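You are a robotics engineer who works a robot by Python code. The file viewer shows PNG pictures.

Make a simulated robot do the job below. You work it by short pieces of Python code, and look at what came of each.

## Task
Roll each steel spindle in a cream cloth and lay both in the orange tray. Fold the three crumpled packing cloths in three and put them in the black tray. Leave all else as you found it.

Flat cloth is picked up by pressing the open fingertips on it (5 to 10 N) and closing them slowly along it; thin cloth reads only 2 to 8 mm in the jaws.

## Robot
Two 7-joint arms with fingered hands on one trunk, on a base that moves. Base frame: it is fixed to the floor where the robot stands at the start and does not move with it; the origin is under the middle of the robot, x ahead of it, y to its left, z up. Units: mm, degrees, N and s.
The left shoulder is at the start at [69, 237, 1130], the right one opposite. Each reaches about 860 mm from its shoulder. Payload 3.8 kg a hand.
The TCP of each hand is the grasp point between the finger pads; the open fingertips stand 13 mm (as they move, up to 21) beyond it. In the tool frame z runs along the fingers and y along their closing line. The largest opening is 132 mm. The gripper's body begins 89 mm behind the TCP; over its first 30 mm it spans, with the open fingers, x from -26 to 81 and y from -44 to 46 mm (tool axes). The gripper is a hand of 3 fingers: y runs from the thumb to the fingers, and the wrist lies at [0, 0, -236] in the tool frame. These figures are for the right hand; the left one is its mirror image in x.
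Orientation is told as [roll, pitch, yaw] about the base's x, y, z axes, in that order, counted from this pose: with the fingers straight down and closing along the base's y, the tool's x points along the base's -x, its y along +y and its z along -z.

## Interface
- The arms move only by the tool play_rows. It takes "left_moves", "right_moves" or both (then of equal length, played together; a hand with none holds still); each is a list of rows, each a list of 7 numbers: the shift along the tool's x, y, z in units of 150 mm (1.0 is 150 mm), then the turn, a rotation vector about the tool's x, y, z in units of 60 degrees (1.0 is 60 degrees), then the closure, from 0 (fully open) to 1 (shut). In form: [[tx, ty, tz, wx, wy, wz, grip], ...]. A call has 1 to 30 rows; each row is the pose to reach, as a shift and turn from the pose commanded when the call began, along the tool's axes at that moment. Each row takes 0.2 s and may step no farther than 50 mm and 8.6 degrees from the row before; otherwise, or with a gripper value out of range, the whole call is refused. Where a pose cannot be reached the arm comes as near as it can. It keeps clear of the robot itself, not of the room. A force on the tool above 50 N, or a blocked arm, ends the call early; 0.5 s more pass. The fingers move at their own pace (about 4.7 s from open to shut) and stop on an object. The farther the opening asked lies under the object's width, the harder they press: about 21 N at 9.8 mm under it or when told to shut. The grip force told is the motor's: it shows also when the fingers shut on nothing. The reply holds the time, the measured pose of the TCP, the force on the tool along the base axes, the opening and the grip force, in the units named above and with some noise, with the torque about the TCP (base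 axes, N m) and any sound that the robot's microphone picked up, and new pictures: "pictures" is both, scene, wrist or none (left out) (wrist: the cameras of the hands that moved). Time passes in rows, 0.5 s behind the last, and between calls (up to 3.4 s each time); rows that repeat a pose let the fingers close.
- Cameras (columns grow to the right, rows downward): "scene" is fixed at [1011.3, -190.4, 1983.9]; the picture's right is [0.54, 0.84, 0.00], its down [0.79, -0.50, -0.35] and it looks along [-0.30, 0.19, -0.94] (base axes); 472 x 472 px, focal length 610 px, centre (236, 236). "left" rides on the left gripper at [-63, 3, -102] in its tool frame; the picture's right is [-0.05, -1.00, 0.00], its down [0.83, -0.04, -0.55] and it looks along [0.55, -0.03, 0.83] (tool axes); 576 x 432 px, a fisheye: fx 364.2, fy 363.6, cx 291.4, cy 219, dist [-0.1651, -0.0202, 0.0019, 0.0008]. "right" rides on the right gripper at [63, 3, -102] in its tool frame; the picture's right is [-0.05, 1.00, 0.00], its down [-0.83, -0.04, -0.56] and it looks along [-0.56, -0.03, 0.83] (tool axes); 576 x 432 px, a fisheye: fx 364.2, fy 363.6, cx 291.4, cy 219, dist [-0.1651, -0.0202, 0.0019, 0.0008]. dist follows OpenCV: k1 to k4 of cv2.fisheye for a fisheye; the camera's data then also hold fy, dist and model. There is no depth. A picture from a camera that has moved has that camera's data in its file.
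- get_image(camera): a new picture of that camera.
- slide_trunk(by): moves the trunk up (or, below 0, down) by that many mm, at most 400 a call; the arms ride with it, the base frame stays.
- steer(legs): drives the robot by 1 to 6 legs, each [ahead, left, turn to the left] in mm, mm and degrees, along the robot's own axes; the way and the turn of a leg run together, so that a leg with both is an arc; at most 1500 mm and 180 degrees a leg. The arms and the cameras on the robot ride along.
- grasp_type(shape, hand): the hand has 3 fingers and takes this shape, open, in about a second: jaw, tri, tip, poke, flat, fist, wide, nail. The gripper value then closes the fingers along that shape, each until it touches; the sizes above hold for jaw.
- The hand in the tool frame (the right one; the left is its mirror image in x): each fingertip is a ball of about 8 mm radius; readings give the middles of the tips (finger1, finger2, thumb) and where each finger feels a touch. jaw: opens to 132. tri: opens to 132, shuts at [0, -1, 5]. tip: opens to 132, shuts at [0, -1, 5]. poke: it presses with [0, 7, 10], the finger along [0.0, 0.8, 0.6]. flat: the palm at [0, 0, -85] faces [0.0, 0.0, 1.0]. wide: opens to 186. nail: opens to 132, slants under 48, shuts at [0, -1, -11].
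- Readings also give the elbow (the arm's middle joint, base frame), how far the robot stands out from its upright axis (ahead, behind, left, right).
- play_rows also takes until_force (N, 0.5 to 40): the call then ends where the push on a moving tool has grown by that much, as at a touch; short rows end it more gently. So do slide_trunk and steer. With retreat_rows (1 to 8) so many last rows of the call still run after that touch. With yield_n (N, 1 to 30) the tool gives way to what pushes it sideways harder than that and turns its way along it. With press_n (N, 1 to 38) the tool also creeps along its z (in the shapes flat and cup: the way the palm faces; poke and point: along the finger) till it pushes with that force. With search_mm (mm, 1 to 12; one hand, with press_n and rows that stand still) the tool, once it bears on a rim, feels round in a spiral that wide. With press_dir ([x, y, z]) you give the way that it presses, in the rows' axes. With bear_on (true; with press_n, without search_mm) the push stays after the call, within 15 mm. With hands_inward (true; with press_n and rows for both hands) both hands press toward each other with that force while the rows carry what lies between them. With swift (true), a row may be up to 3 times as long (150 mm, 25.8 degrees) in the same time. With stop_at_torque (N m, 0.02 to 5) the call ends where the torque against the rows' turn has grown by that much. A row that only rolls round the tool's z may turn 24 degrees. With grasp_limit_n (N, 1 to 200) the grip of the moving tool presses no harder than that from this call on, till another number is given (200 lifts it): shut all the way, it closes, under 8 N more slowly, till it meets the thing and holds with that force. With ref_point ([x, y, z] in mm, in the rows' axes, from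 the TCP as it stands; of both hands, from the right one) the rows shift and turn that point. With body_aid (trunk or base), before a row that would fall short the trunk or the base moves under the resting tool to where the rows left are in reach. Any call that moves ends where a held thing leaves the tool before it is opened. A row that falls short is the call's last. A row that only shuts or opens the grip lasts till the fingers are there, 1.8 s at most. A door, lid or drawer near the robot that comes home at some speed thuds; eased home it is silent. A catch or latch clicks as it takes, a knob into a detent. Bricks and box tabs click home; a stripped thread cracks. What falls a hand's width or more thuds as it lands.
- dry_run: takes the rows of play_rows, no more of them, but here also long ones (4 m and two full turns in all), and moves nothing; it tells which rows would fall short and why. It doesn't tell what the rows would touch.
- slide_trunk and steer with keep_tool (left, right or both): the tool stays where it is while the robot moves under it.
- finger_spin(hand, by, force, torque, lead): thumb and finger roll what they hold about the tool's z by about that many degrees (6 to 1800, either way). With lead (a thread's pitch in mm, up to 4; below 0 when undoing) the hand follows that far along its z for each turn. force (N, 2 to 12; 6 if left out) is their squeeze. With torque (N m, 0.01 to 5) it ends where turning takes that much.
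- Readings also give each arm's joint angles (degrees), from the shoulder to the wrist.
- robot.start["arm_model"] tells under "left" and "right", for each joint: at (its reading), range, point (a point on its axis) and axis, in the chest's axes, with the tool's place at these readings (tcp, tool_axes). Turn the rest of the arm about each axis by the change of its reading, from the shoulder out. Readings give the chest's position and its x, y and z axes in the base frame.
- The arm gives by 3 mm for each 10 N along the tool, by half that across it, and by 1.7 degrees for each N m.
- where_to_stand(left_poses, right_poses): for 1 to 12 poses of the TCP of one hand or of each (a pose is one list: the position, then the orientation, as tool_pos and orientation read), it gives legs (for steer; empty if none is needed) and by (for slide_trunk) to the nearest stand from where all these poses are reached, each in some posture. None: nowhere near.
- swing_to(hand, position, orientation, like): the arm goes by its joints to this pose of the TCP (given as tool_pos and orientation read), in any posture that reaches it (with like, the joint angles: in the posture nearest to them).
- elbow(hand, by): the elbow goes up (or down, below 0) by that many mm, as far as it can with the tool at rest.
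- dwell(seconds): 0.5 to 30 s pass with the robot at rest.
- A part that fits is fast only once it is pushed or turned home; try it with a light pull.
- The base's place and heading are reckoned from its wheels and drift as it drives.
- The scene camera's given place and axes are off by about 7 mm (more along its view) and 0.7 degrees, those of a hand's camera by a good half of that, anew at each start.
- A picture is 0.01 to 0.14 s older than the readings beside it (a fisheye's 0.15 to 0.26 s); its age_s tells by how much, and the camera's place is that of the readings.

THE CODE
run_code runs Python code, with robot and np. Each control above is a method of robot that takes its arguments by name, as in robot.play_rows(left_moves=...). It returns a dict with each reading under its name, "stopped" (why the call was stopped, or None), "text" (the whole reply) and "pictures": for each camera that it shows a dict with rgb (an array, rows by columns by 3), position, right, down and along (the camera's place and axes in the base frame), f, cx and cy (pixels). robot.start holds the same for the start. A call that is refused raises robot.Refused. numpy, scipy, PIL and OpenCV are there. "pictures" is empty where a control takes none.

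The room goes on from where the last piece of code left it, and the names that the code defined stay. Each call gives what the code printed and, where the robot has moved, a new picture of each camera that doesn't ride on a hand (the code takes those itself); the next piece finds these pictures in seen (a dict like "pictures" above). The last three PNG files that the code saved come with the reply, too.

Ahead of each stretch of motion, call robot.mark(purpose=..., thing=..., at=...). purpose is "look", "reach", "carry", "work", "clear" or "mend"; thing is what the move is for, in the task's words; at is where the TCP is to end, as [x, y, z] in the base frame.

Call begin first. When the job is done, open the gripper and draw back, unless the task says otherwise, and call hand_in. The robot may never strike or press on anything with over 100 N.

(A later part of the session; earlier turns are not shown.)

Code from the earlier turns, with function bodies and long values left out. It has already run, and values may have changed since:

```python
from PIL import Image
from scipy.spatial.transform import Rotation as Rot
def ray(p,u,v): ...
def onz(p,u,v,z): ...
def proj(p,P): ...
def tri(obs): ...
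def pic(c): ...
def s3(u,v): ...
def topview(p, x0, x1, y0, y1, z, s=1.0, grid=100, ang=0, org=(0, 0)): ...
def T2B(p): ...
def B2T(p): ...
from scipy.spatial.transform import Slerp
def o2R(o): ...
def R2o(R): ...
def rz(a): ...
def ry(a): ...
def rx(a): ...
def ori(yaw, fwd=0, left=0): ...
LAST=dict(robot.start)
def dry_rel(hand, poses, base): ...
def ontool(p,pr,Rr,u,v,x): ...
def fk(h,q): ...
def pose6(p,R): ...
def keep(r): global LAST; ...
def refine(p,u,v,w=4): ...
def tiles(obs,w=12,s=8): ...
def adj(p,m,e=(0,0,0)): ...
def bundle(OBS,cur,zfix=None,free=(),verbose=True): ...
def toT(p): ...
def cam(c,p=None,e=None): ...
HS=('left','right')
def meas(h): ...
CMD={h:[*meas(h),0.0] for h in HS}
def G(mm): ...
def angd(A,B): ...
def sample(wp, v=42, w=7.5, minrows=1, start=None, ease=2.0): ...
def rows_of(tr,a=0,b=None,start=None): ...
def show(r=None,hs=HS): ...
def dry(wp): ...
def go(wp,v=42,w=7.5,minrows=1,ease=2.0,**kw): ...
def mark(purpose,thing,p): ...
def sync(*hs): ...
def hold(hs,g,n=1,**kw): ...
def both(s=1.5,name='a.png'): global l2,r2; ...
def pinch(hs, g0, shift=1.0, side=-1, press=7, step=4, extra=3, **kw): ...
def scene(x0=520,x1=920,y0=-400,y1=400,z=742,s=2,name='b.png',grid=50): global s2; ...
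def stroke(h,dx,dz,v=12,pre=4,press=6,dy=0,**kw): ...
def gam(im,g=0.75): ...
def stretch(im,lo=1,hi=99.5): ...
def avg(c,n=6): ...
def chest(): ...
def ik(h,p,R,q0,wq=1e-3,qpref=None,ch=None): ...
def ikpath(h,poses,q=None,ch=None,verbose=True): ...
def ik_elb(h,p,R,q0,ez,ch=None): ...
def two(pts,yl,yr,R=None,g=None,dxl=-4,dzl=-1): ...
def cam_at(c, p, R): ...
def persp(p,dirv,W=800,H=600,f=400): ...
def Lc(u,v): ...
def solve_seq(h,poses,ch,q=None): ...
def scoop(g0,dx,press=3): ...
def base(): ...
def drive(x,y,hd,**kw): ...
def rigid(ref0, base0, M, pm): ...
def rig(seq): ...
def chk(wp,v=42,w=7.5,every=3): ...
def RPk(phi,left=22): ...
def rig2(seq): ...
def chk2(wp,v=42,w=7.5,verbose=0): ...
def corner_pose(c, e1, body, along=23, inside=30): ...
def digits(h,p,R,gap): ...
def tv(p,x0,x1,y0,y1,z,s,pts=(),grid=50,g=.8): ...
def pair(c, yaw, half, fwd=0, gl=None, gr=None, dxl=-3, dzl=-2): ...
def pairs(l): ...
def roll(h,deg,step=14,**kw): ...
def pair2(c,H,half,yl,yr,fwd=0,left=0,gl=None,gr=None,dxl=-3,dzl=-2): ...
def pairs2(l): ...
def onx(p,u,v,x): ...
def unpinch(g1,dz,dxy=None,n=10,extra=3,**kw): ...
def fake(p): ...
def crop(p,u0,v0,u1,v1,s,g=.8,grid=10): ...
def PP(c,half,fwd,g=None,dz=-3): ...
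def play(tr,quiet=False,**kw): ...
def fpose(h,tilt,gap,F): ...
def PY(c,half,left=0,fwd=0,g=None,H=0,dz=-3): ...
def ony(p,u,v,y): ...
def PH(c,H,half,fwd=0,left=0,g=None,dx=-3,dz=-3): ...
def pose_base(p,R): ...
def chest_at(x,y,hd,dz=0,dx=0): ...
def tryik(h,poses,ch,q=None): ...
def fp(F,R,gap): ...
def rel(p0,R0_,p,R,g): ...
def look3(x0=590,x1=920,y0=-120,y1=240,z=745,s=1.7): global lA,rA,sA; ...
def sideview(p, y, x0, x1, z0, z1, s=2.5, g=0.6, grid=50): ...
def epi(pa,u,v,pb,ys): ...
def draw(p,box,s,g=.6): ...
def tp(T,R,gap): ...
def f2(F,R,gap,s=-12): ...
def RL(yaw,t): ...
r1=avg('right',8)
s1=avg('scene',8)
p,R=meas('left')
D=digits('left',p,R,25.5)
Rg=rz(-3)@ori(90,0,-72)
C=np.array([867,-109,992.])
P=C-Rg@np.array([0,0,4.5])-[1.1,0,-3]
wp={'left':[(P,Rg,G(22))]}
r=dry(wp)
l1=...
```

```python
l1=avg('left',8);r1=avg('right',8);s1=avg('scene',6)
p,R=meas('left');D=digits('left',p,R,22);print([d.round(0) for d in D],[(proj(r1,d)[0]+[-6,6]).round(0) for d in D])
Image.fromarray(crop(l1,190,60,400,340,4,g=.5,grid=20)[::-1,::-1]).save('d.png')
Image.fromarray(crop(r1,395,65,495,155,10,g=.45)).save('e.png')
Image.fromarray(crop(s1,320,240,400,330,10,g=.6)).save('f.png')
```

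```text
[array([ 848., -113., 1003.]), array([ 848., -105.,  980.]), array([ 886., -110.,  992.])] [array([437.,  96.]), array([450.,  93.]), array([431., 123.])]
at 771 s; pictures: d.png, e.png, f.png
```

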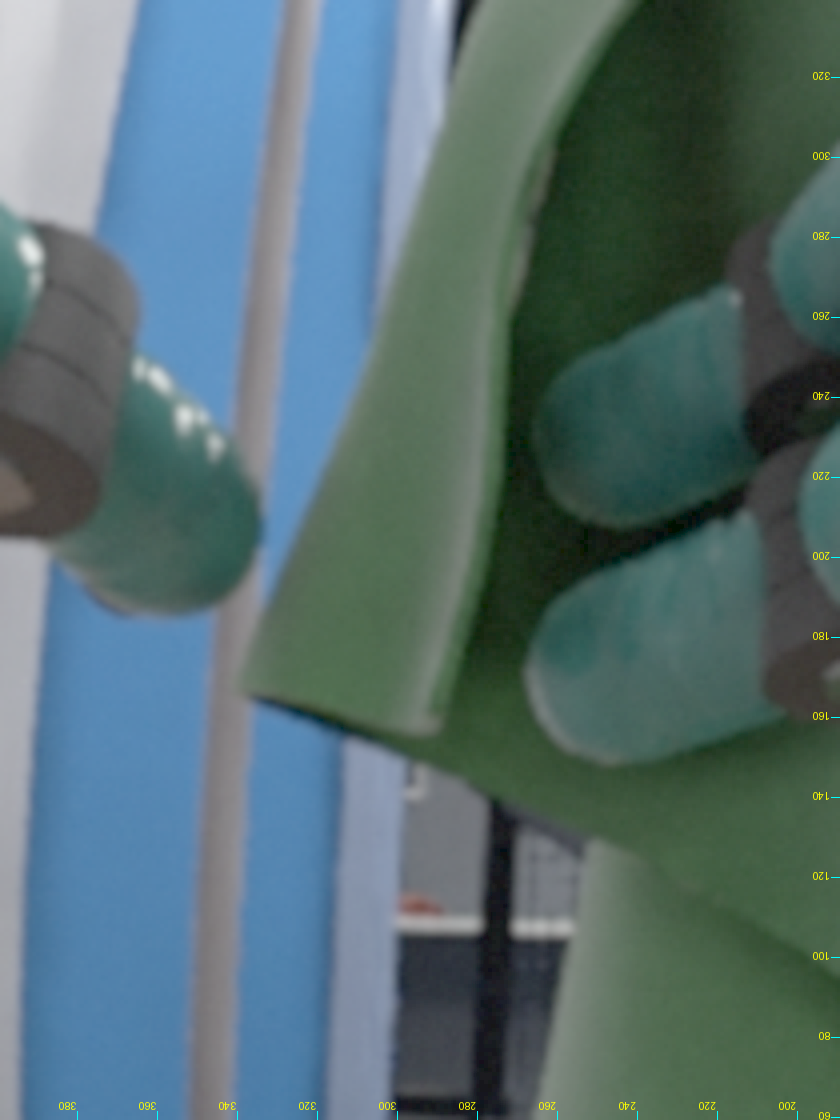

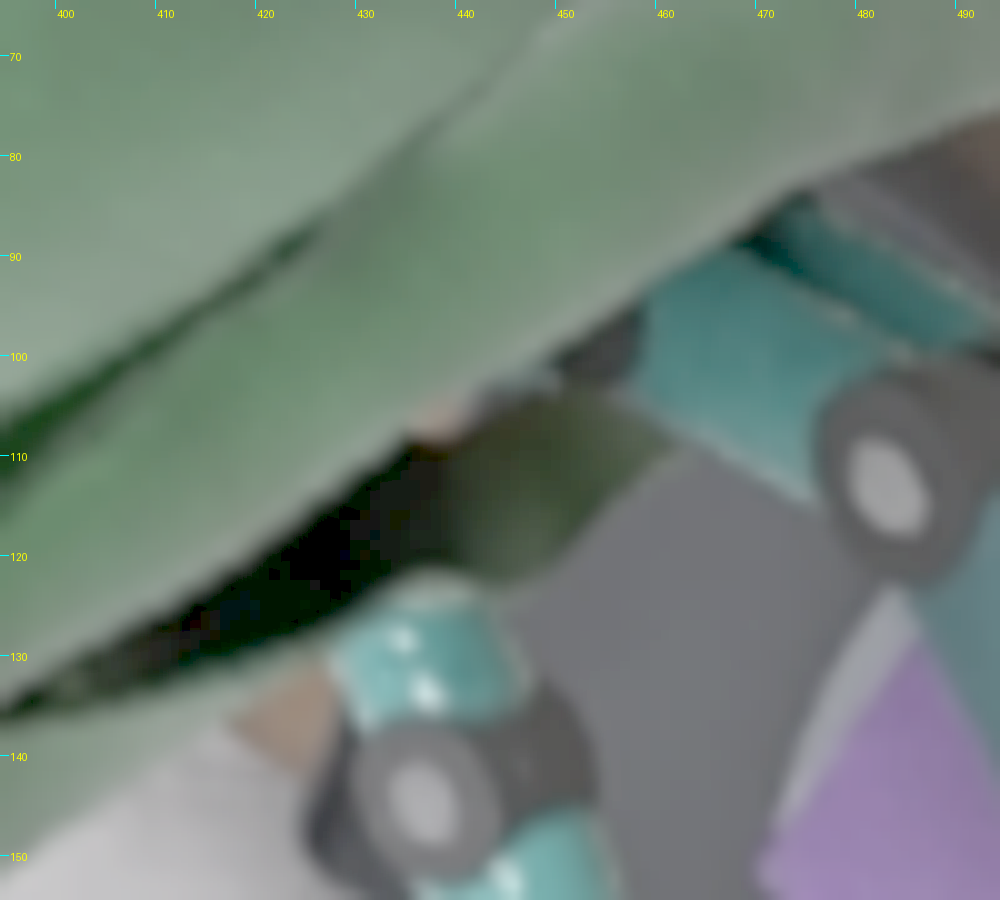

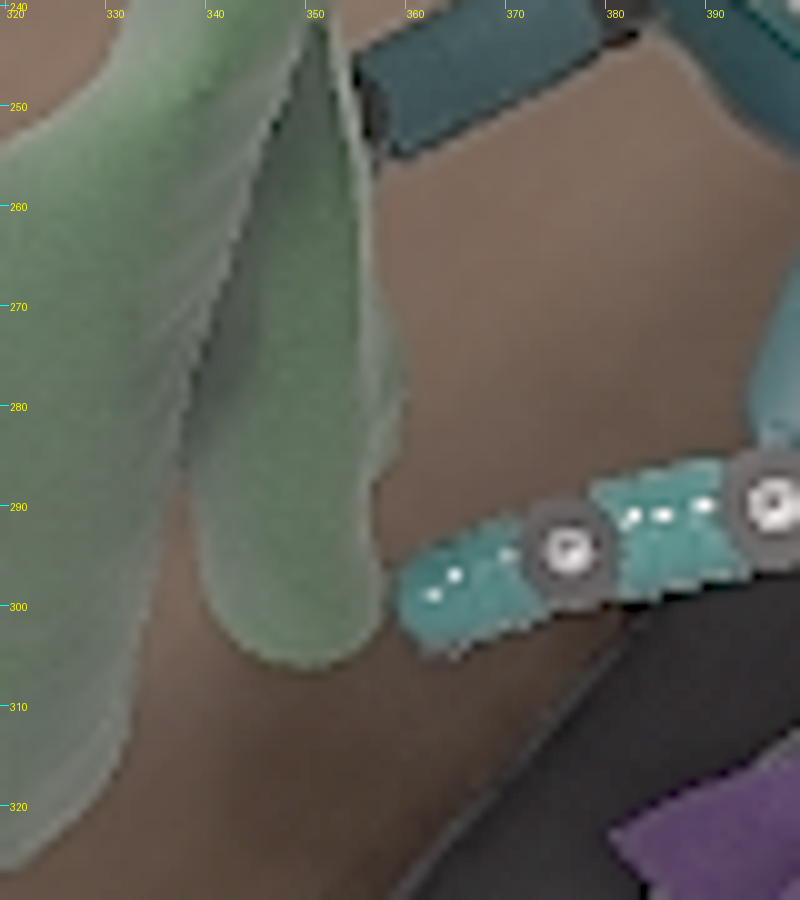

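```python
p,R,_=CMD['left']
r=play({'left':[(p,R,G(g)) for g in (17,12,8,4,0,0)]})
l2=avg('left',4);r2=avg('right',4)
Image.fromarray(crop(l2,190,60,400,340,4,g=.5,grid=20)[::-1,::-1]).save('d.png')
Image.fromarray(crop(r2,380,40,540,200,6,g=.5)).save('e.png')
```

```text
t 772.8 stopped: None
 left: p [ 867.5 -105.2  993.1] cmd err [ 1.4 -0.4 -3.3] 0.4deg F [-0.1 -0.1 -0.3] gap 3.8 grip 20.7 elbow [ 714.  368. 1053.] q [92.5, 46.1, -61.4, 88.9, -46.9, 37.7, 32.7]
 > left joints allow a turn about the tool's z of: [220.0, -220.0]
 > stops so far: 1, the hardest at 51 N
at 773 s; pictures: scene, d.png, e.png
```

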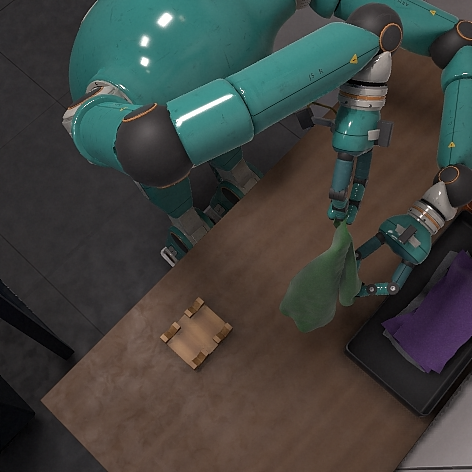

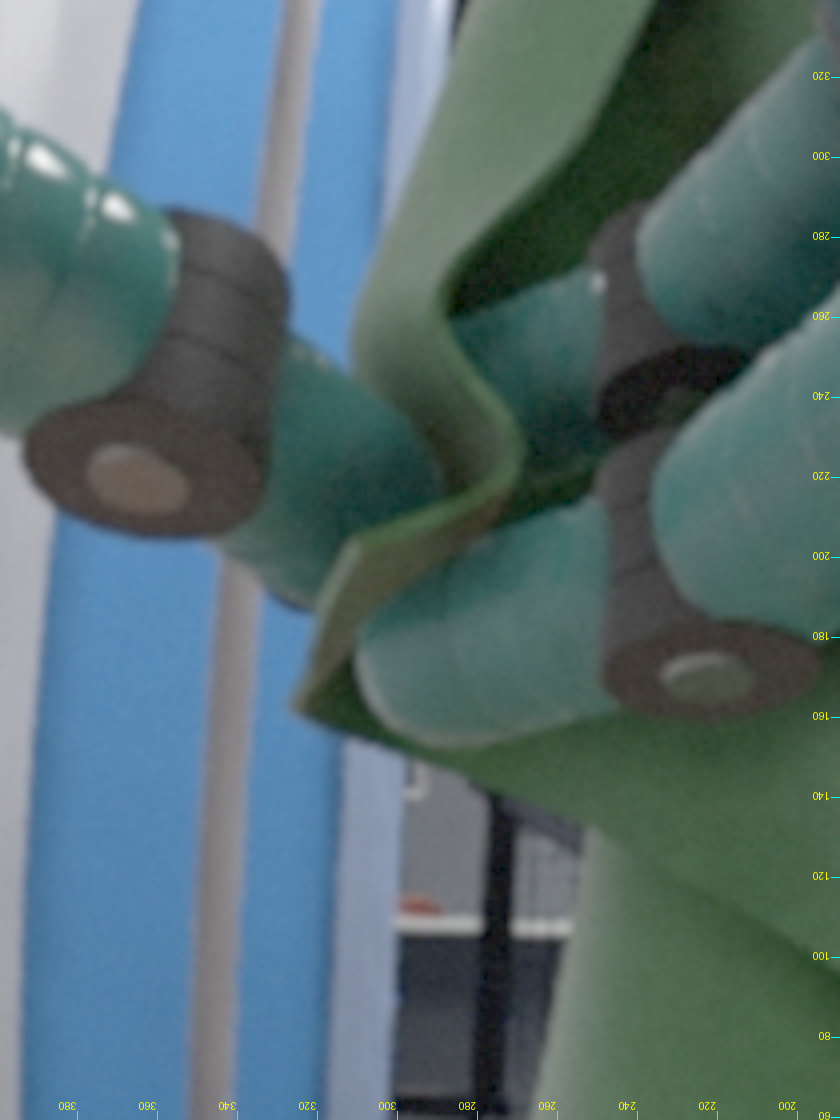

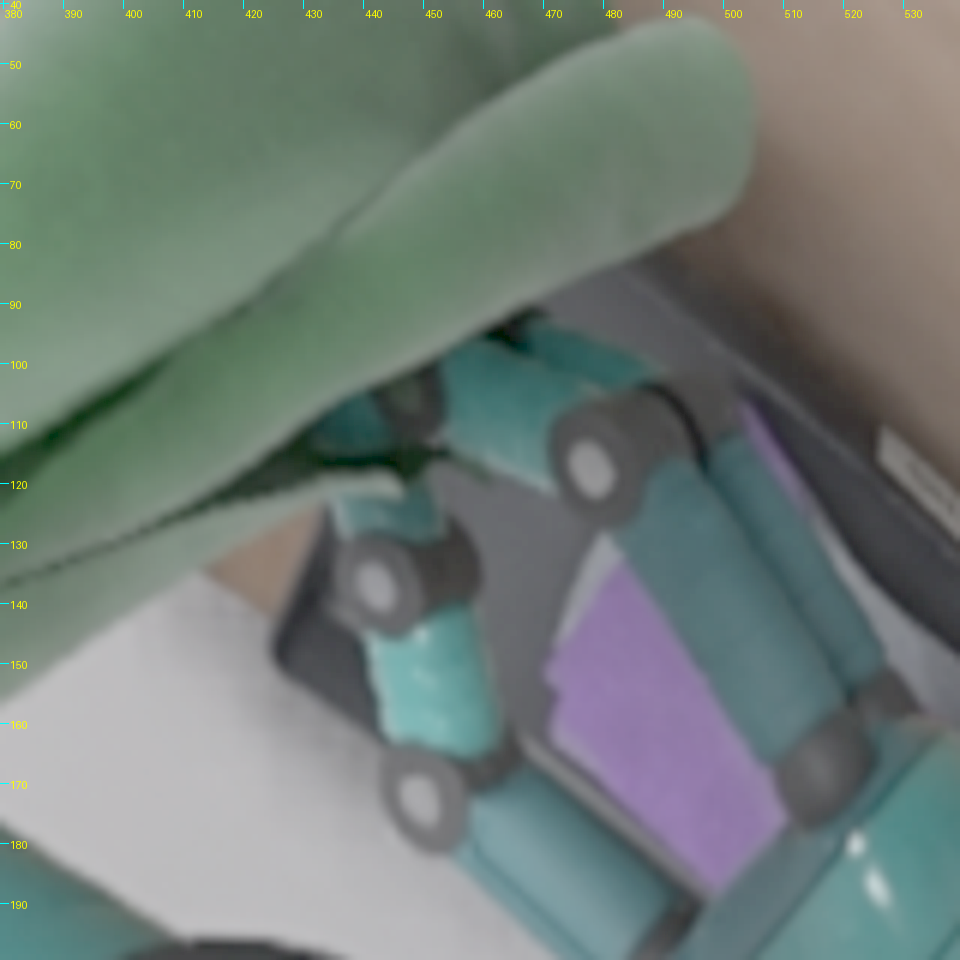

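```python
def sl(A,B,t): return Slerp([0,1],Rot.from_matrix([A,B]))(t).as_matrix()
Rl0,Rr0=CMD['left'][1],CMD['right'][1];Rl1,Rr1=ori(0,22),ori(0,24)
wp={'left':[((876,-95,1022),sl(Rl0,Rl1,.36),1.0),((882,-100,1073),sl(Rl0,Rl1,.7),1.0),((866,-115,1122),Rl1,1.0)],
    'right':[((750,-116,1188),sl(Rr0,Rr1,.36),1.0),((700,-118,1155),sl(Rr0,Rr1,.7),1.0),((655,-115,1125),Rr1,1.0)]}
o=chk2(wp,v=24,w=6.5);r=dry(wp)
tr=sample(wp,24,6.5);print([round(float(np.linalg.norm(a[0]-b[0]))) for a,b in zip(tr['left'],tr['right'])])
if 'every row' in r['text']:
    mark('mend','green packing cloth',(866,-115,1122))
    go(wp,v=24,w=6.5)
```

```text
left 20 rows; maxerr 0.0 at 1 margins [ 25.  45.  65.  56.  84.  23. 140.] elbow min [ 681.  163. 1061.] max [ 736.  366. 1288.] q end [145.  22. -82.  64. -80.  92. -16.]
right 20 rows; maxerr 0.0 at 11 margins [  8.  70.  52.   6.  44.   0. 137.] elbow min [ 549. -414. 1339.] max [ 612. -265. 1373.] q end [162.  77. -84. 138. 120. -87.   3.]
DRY: ['every row is in reach']
[226, 224, 222, 219, 216, 213, 210, 208, 205, 202, 200, 199, 200, 201, 202, 204, 205, 207, 210, 211]
t 777.6 stopped: None
 left: p [ 868.3 -115.4 1118.7] cmd err [ 2.3 -0.4 -3.3] 0.4deg F [-0.4 -0.3 -0.6] gap 3.5 grip 21.0 elbow [ 683.  161. 1284.] q [144.3, 21.4, -81.1, 63.0, -81.0, 92.1, -16.4]
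 right: p [ 656.2 -114.4 1124.6] cmd err [ 1.2  0.6 -0.4] 0.1deg F [-0.4  0.3 -0.7] gap 0.0 grip 20.9 elbow [ 576. -412. 1319.] q [151.7, 75.1, -71.3, 137.3, 118.6, -92.5, 6.1]
 > left joints allow a turn about the tool's z of: [150.0, -190.0]
 > right joints allow a turn about the tool's z of: [170.0, -190.0]
 > stops so far: 1, the hardest at 51 N
at 778 s; pictures: scene
```

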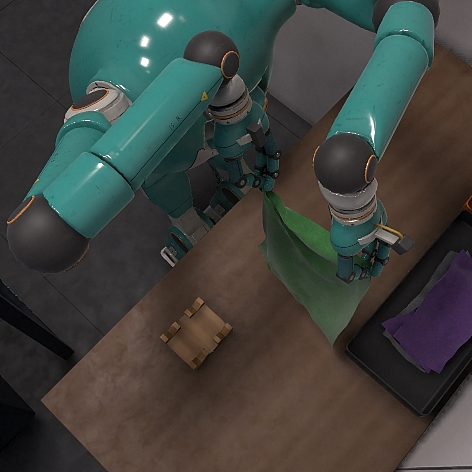

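```python
sA=avg('scene',6); lA=avg('left',5); rA=avg('right',5)
gam(Image.fromarray(np.hstack([lA['rgb'],rA['rgb']])).resize((1728,648),Image.LANCZOS),.7).save('a.png')
Image.fromarray(crop(sA,210,160,400,350,5,g=.6)).save('c.png')
```

```text
at 778 s; pictures: a.png, c.png
```

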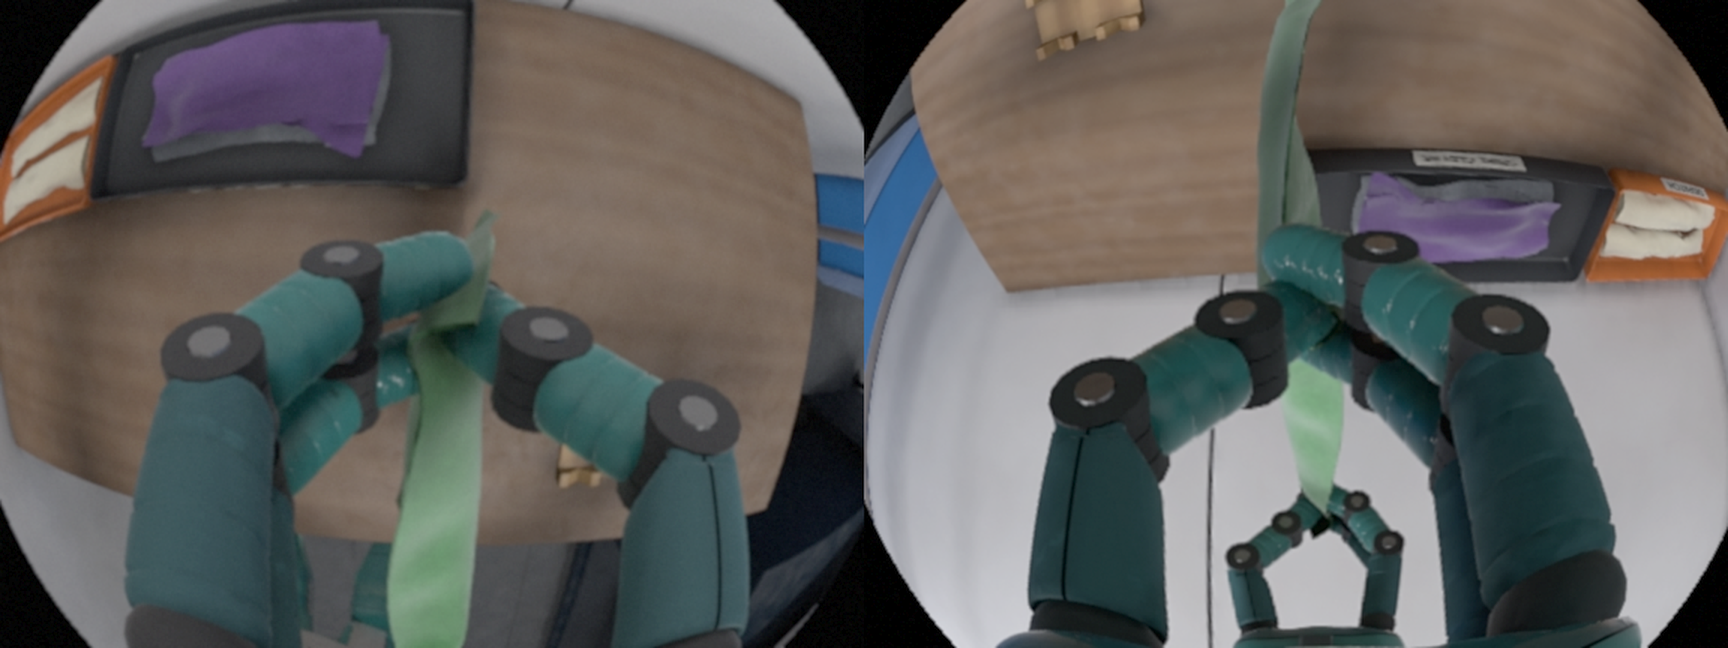

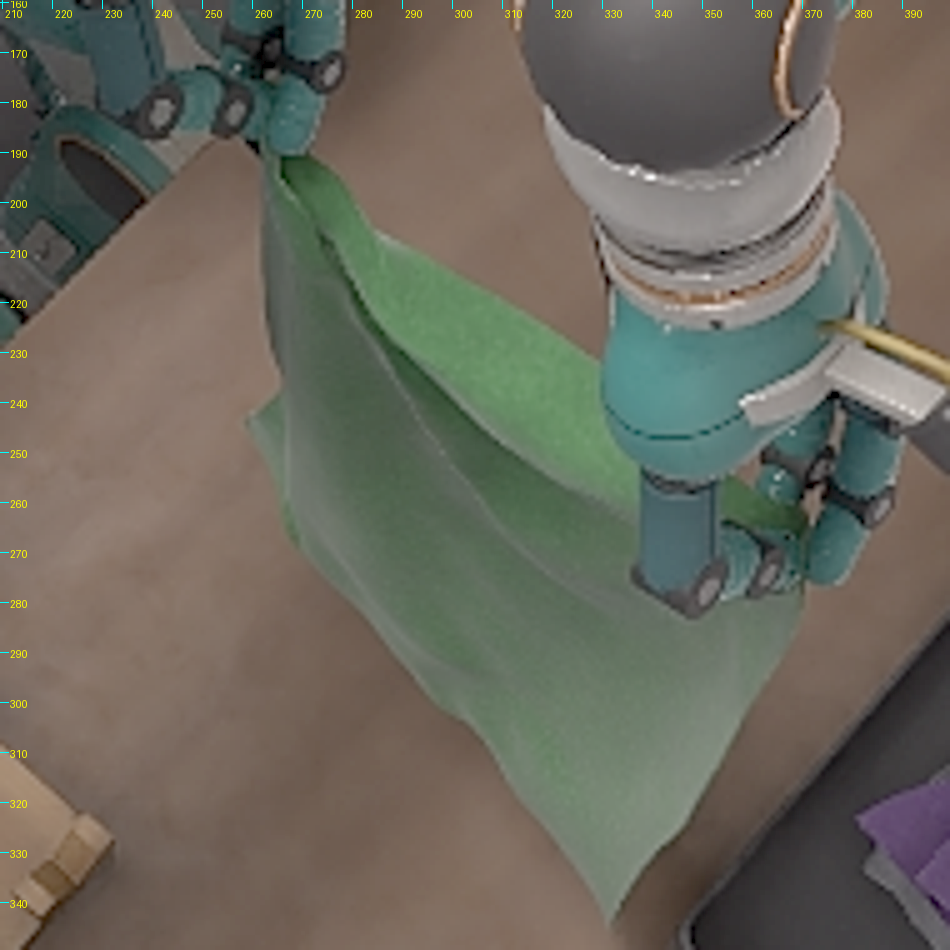

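```python
sA=avg('scene',8); lA=avg('left',6); rA=avg('right',6)
Image.fromarray(np.hstack([crop(lA,270,120,360,240,8,g=.55),crop(rA,250,150,350,270,8,g=.55)])).save('a.png')
print('far',tri([(sA,332,345),(lA,330,143)]),tri([(sA,332,345),(lA,323,141)]))
for z in (770,785,800): print(z,onz(sA,332,345,z).round(0),onz(sA,259,243,z).round(0))
```

```text
far (array([ 898.3, -160.6,  827.1]), [2.5, 2.5]) (array([ 899. , -155. ,  804.1]), [1.2, 1.2])
770 [ 899. -147.  770.] [647. -84. 770.]
785 [ 900. -150.  785.] [651. -89. 785.]
800 [ 900. -154.  800.] [654. -93. 800.]
at 778 s; pictures: a.png
```

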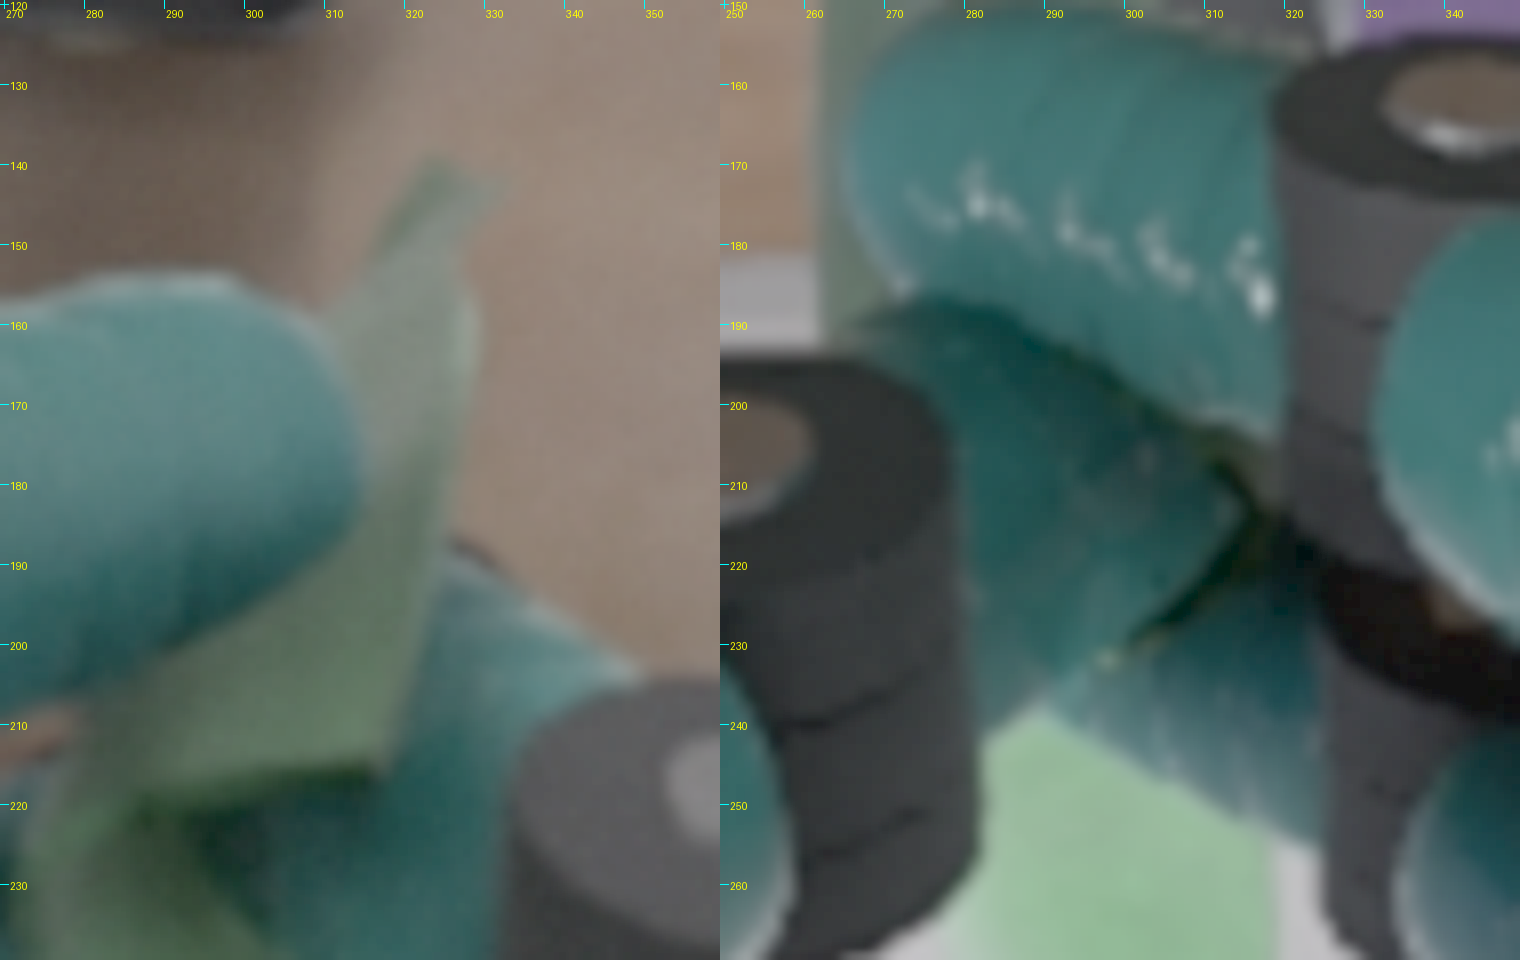

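```python
wp=pairs2([PY((761,-108,1075),108,0,18,1.0),PY((760,-50,1025),108.5,-3,12),PY((760,90,925),108.5,-7,4),PY((760,222,864),108.5,-10,0)])
o=chk2(wp,v=22)
mark('work','green packing cloth',(866,222,861))
r=go(wp,v=[20,22,24,20])
look3(590,930,-110,270,744,1.6)
```

```text
left 22 rows; maxerr 0.0 at 4 margins [ 26.  45.  63.  44.  83.  24. 130.] elbow min [ 656.  165. 1151.] max [ 723.  468. 1281.] q end [105.  72. -84.  99. -77.  71. -42.]
right 22 rows; maxerr 0.0 at 20 margins [ 19.  19.  57.   4.  46.  24. 151.] elbow min [ 579. -413. 1172.] max [ 703.  -26. 1315.] q end [133.  -4. -90.  72. 109. -83.   8.]
t 783.2 stopped: None
 left: p [864.7 223.4 859.1] cmd err [-0.8  1.4 -1.9] 0.5deg F [-2.3 -0.2 -1. ] gap 3.5 grip 20.9 elbow [ 655.  469. 1145.] q [103.6, 72.2, -82.3, 98.6, -77.5, 71.9, -41.7]
 right: p [652.8 222.  863.4] cmd err [ 1.3  0.  -0.6] 0.6deg F [2.3 0.4 0.2] gap 0.0 grip 20.7 elbow [ 667.  -27. 1171.] q [132.5, -3.5, -89.6, 72.0, 108.5, -83.6, 8.3]
 > left joints allow a turn about the tool's z of: [130.0, -220.0]
 > right joints allow a turn about the tool's z of: [190.0, -180.0]
 > stops so far: 1, the hardest at 51 N
at 783 s; pictures: scene, a.png, b.png
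```

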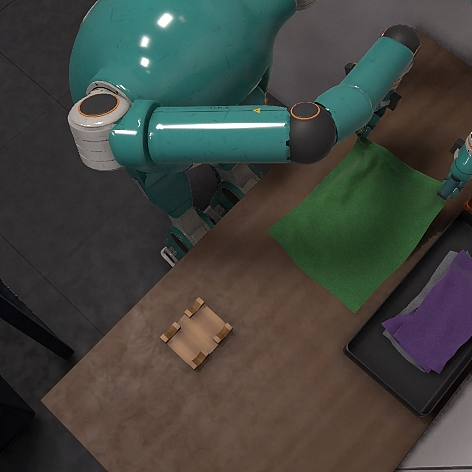

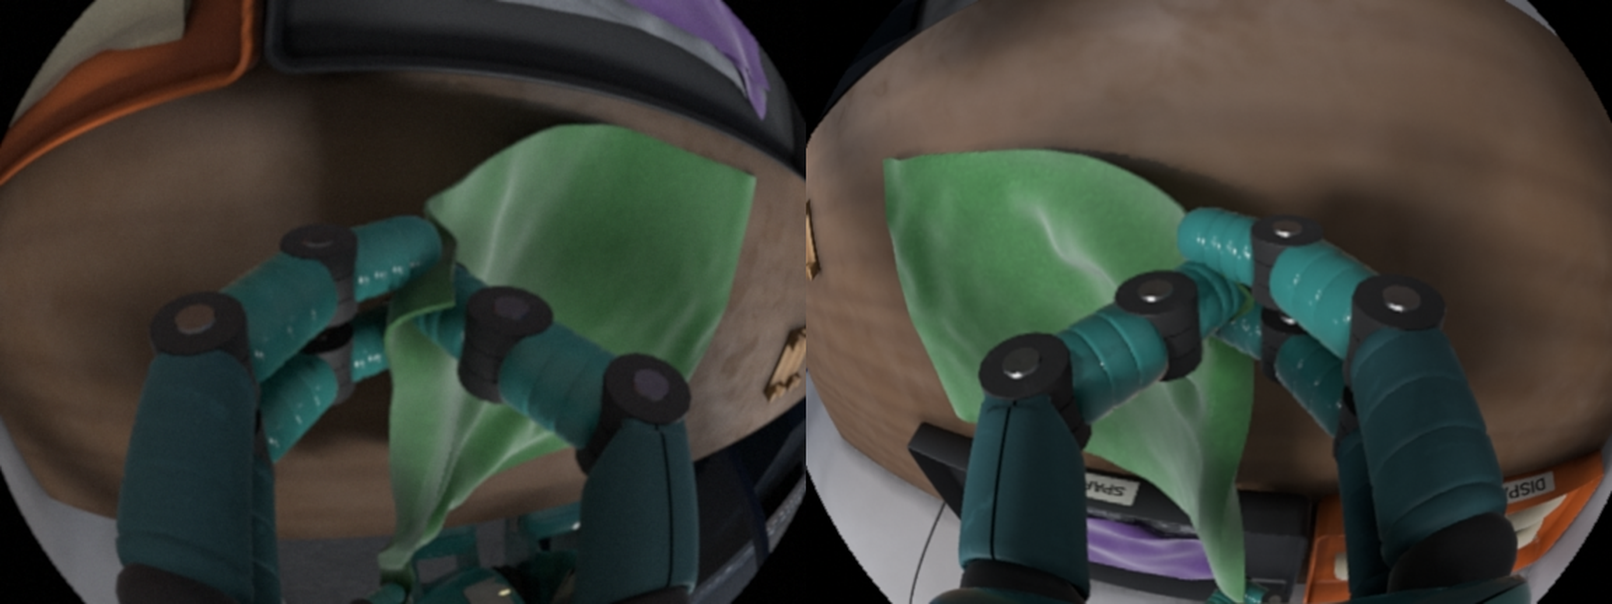

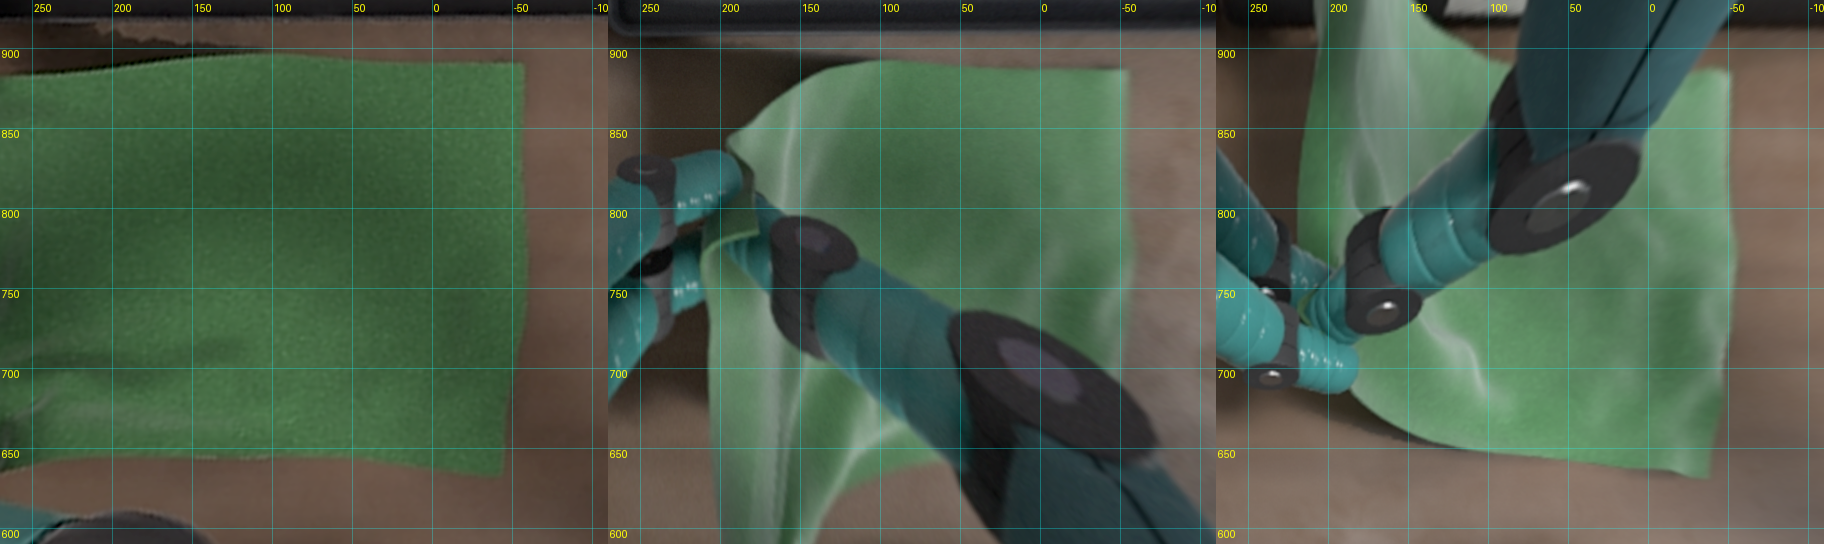

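```python
wp=pairs2([PY((760,183,859),107,0,0,1.0),PY((760,143,849),107,10,0),PY((760,106,822),107,19,0),PY((760,85,792),107,24,0),PY((760,75,772),107,25,0)])
wp['right']=[(p+[0,2,0],R,g) for p,R,g in wp['right']]
o=chk2(wp,v=16,w=6)
mark('work','green packing cloth',(864,75,769))
r=go(wp,v=16,w=6)
look3(590,930,-110,230,746,1.7)
```

```text
left 13 rows; maxerr 0.0 at 1 margins [ 56.  47.  50.  45.  72.  23. 133.] elbow min [ 662.  224. 1094.] max [ 741.  461. 1150.] q end [111.  24. -97.  70. -92.  91. -19.]
right 13 rows; maxerr 0.0 at 1 margins [ 38.  22.  48.  18.  56.  34. 144.] elbow min [ 676. -290. 1100.] max [ 731.  -40. 1181.] q end [108.  40. -99. 126.  62. -46.  28.]
t 786.2 stopped: None
 left: p [863.1  75.7 766.9] cmd err [-0.9  0.7 -2.1] 0.3deg F [-0.8 -0.3 -0.5] gap 3.5 grip 20.4 elbow [ 739.  223. 1093.] q [110.5, 24.0, -97.5, 70.0, -91.6, 91.0, -19.1]
 right: p [653.1  77.2 772.5] cmd err [0.1 0.2 0.5] 0.3deg F [-0.2 -0.   1. ] gap 0.0 grip 20.5 elbow [ 727. -285. 1109.] q [109.3, 39.4, -100.6, 125.4, 62.4, -44.6, 28.4]
 > left joints allow a turn about the tool's z of: [150.0, -190.0]
 > right joints allow a turn about the tool's z of: [200.0, -340.0]
 > stops so far: 1, the hardest at 51 N
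at 786 s; pictures: scene, a.png, b.png
```

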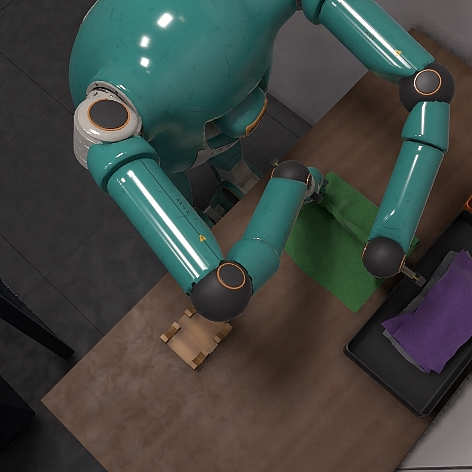

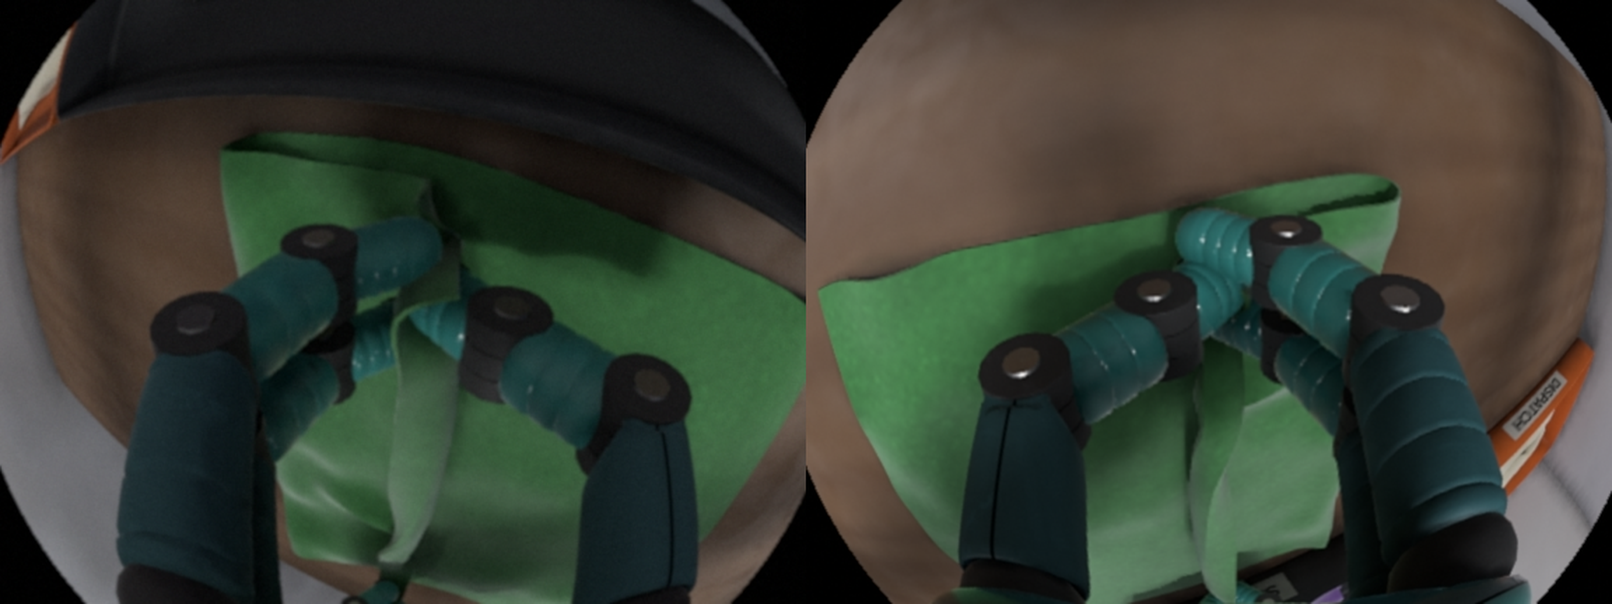

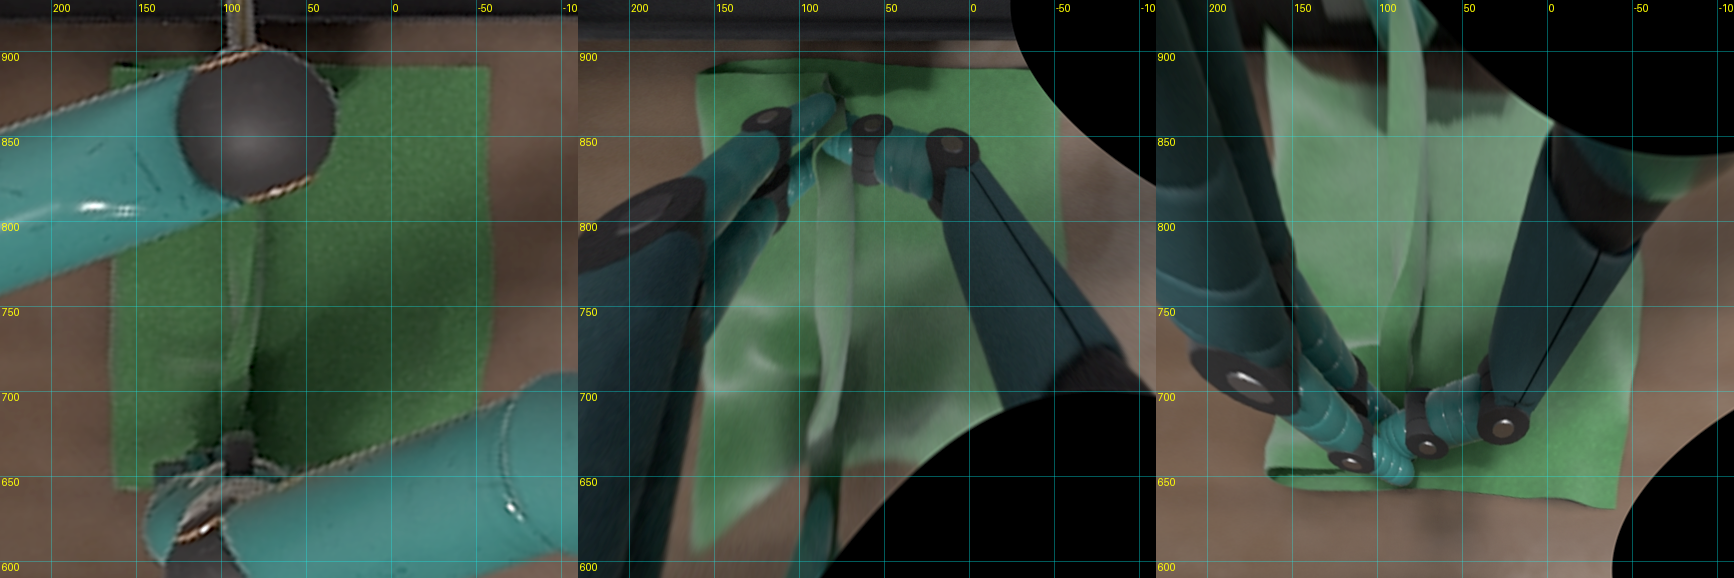

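```python
g=G(20)
w1=pairs2([PY((760,73,772),107,22,0,g)])
w2=pairs2([PY((760,52,768),107,8,0,g),PY((760,38,770),107,2,0,g),PY((761,38,800),104,1,0,G(36)),PY((764,56,830),98,2,0,G(56))])
tr1=sample(w1,v=10,minrows=4);st={h:list(tr1[h][-1]) for h in HS}
tr2=sample(w2,v=[8,9,16,24],w=6,start=st)
r=dry({h:w1[h]+w2[h] for h in HS})
if 'every row' in r['text']:
    mark('clear','green packing cloth',(859,56,827))
    play({h:tr1[h]+tr2[h] for h in HS})
    look3(590,930,-110,230,745,1.7)
```

```text
DRY: ['every row is in reach']
t 789.3 stopped: None
 left: p [858.4  56.3 824.4] cmd err [-0.6  0.3 -2.6] 0.4deg F [-0.1 -0.5 -0.5] gap 55.6 grip 0.2 elbow [ 735.  311. 1127.] q [110.7, 40.6, -87.6, 87.0, -86.4, 79.0, -19.4]
 right: p [666.2  56.3 830.2] cmd err [0.2 0.3 0.2] 0.1deg F [-0.4  0.2  0.3] gap 54.6 grip 0.1 elbow [ 726. -217. 1190.] q [125.3, 31.5, -98.0, 117.4, 93.2, -63.3, 18.9]
 > left joints allow a turn about the tool's z of: [150.0, -190.0]
 > right joints allow a turn about the tool's z of: [150.0, -190.0]
 > stops so far: 1, the hardest at 51 N
at 789 s; pictures: scene, a.png, b.png
```

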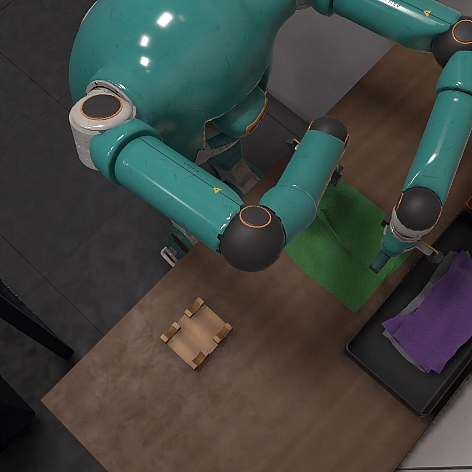

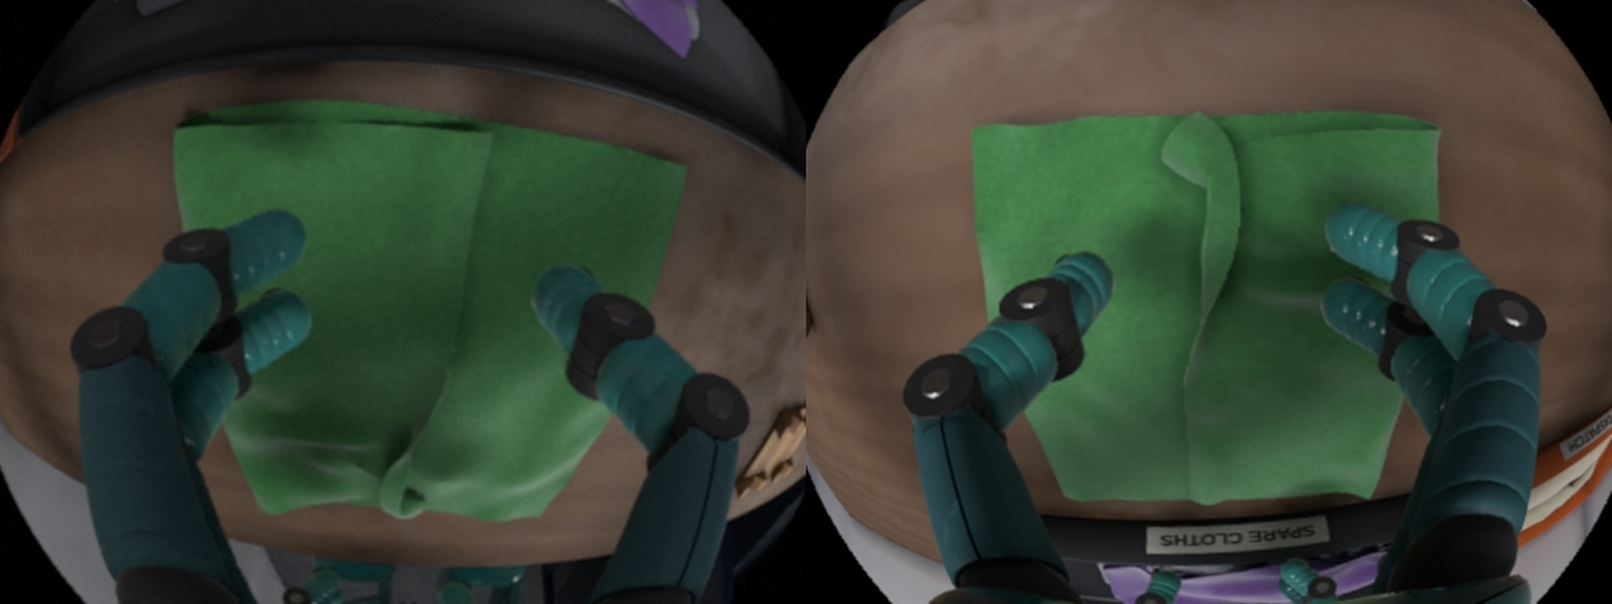

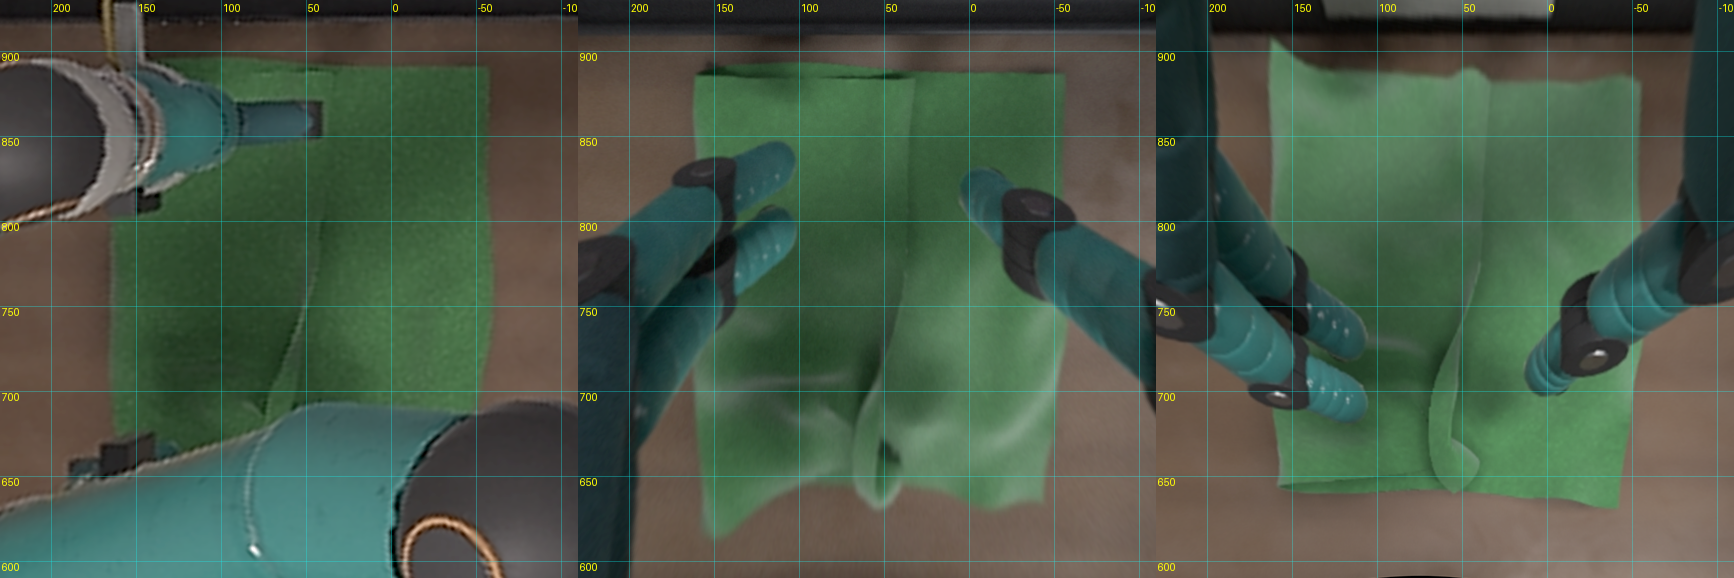

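```python
Rl=ori(0,0,1.8);Rr=ori(0,0,2.4)
mark('reach','green packing cloth',(858,46,755))
wp={'left':[((858,48,784),Rl,G(46)),((858,46,755),Rl,G(46))],
    'right':[((673,47,790),Rr,G(48)),((674,46,758),Rr,G(48))]}
go(wp,v=[24,14])
r=hold(HS,None,3,press_n=8)
both(name='c.png')
for h in HS: print(h,B2T(LAST[h+'_wrist_torque']).round(3))
r=pinch(HS,47,shift=0.95,side=-1,press=8)
both()
```

```text
t 790.8 stopped: None
 left: p [857.1  47.  753. ] cmd err [-0.9  1.  -2. ] 0.5deg F [-0.4 -0.6 -0.3] gap 45.5 grip 0.0 elbow [ 738.  295. 1084.] q [105.2, 35.9, -90.2, 82.6, -91.5, 73.8, -19.2]
 right: p [674.2  46.8 758. ] cmd err [0.2 0.8 0. ] 0.2deg F [-0.2  0.7  0.4] gap 49.0 grip 0.1 elbow [ 733. -216. 1143.] q [118.6, 29.3, -104.4, 114.5, 83.5, -58.2, 20.0]
 > left joints allow a turn about the tool's z of: [150.0, -190.0]
 > right joints allow a turn about the tool's z of: [150.0, -190.0]
 > stops so far: 1, the hardest at 51 N
t 791.7 stopped: None
 left: p [857.2  45.6 751. ] cmd err [-0.8 -0.4 -4. ] 0.2deg F [-1.4  0.5  8.7] gap 45.8 grip 0.0 elbow [ 737.  295. 1082.] q [104.8, 35.7, -90.2, 82.3, -91.6, 73.3, -19.5]
 right: p [674.3  47.  756.4] cmd err [ 0.3  1.  -1.6] 0.3deg F [ 0.5 -0.6 11.1] gap 49.0 grip 0.1 elbow [ 734. -215. 1141.] q [118.5, 28.8, -104.5, 114.0, 83.5, -58.5, 19.9]
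 > left joints allow a turn about the tool's z of: [150.0, -190.0]
 > right joints allow a turn about the tool's z of: [170.0, -190.0]
 > stops so far: 1, the hardest at 51 N
left [-0.129 -0.059 -0.02 ]
right [-0.473 -0.029  0.02 ]
t 795.4 stopped: None
 left: p [857.8  25.7 748.9] cmd err [ 0.6  2.4 -2.1] 0.6deg F [-0.1  2.1  8.6] gap 10.8 grip 20.8 elbow [ 739.  273. 1078.] q [105.4, 31.9, -90.1, 78.9, -91.6, 74.2, -18.8]
 right: p [674.5  26.1 753.7] cmd err [ 0.2  1.4 -2.7] 0.8deg F [0.1 2.4 7.4] gap 12.9 grip 21.2 elbow [ 733. -237. 1141.] q [117.6, 32.8, -105.6, 117.4, 81.1, -57.3, 20.1]
 > left joints allow a turn about the tool's z of: [150.0, -190.0]
 > right joints allow a turn about the tool's z of: [170.0, -190.0]
 > stops so far: 1, the hardest at 51 N
at 795 s; pictures: scene, c.png, a.png
```

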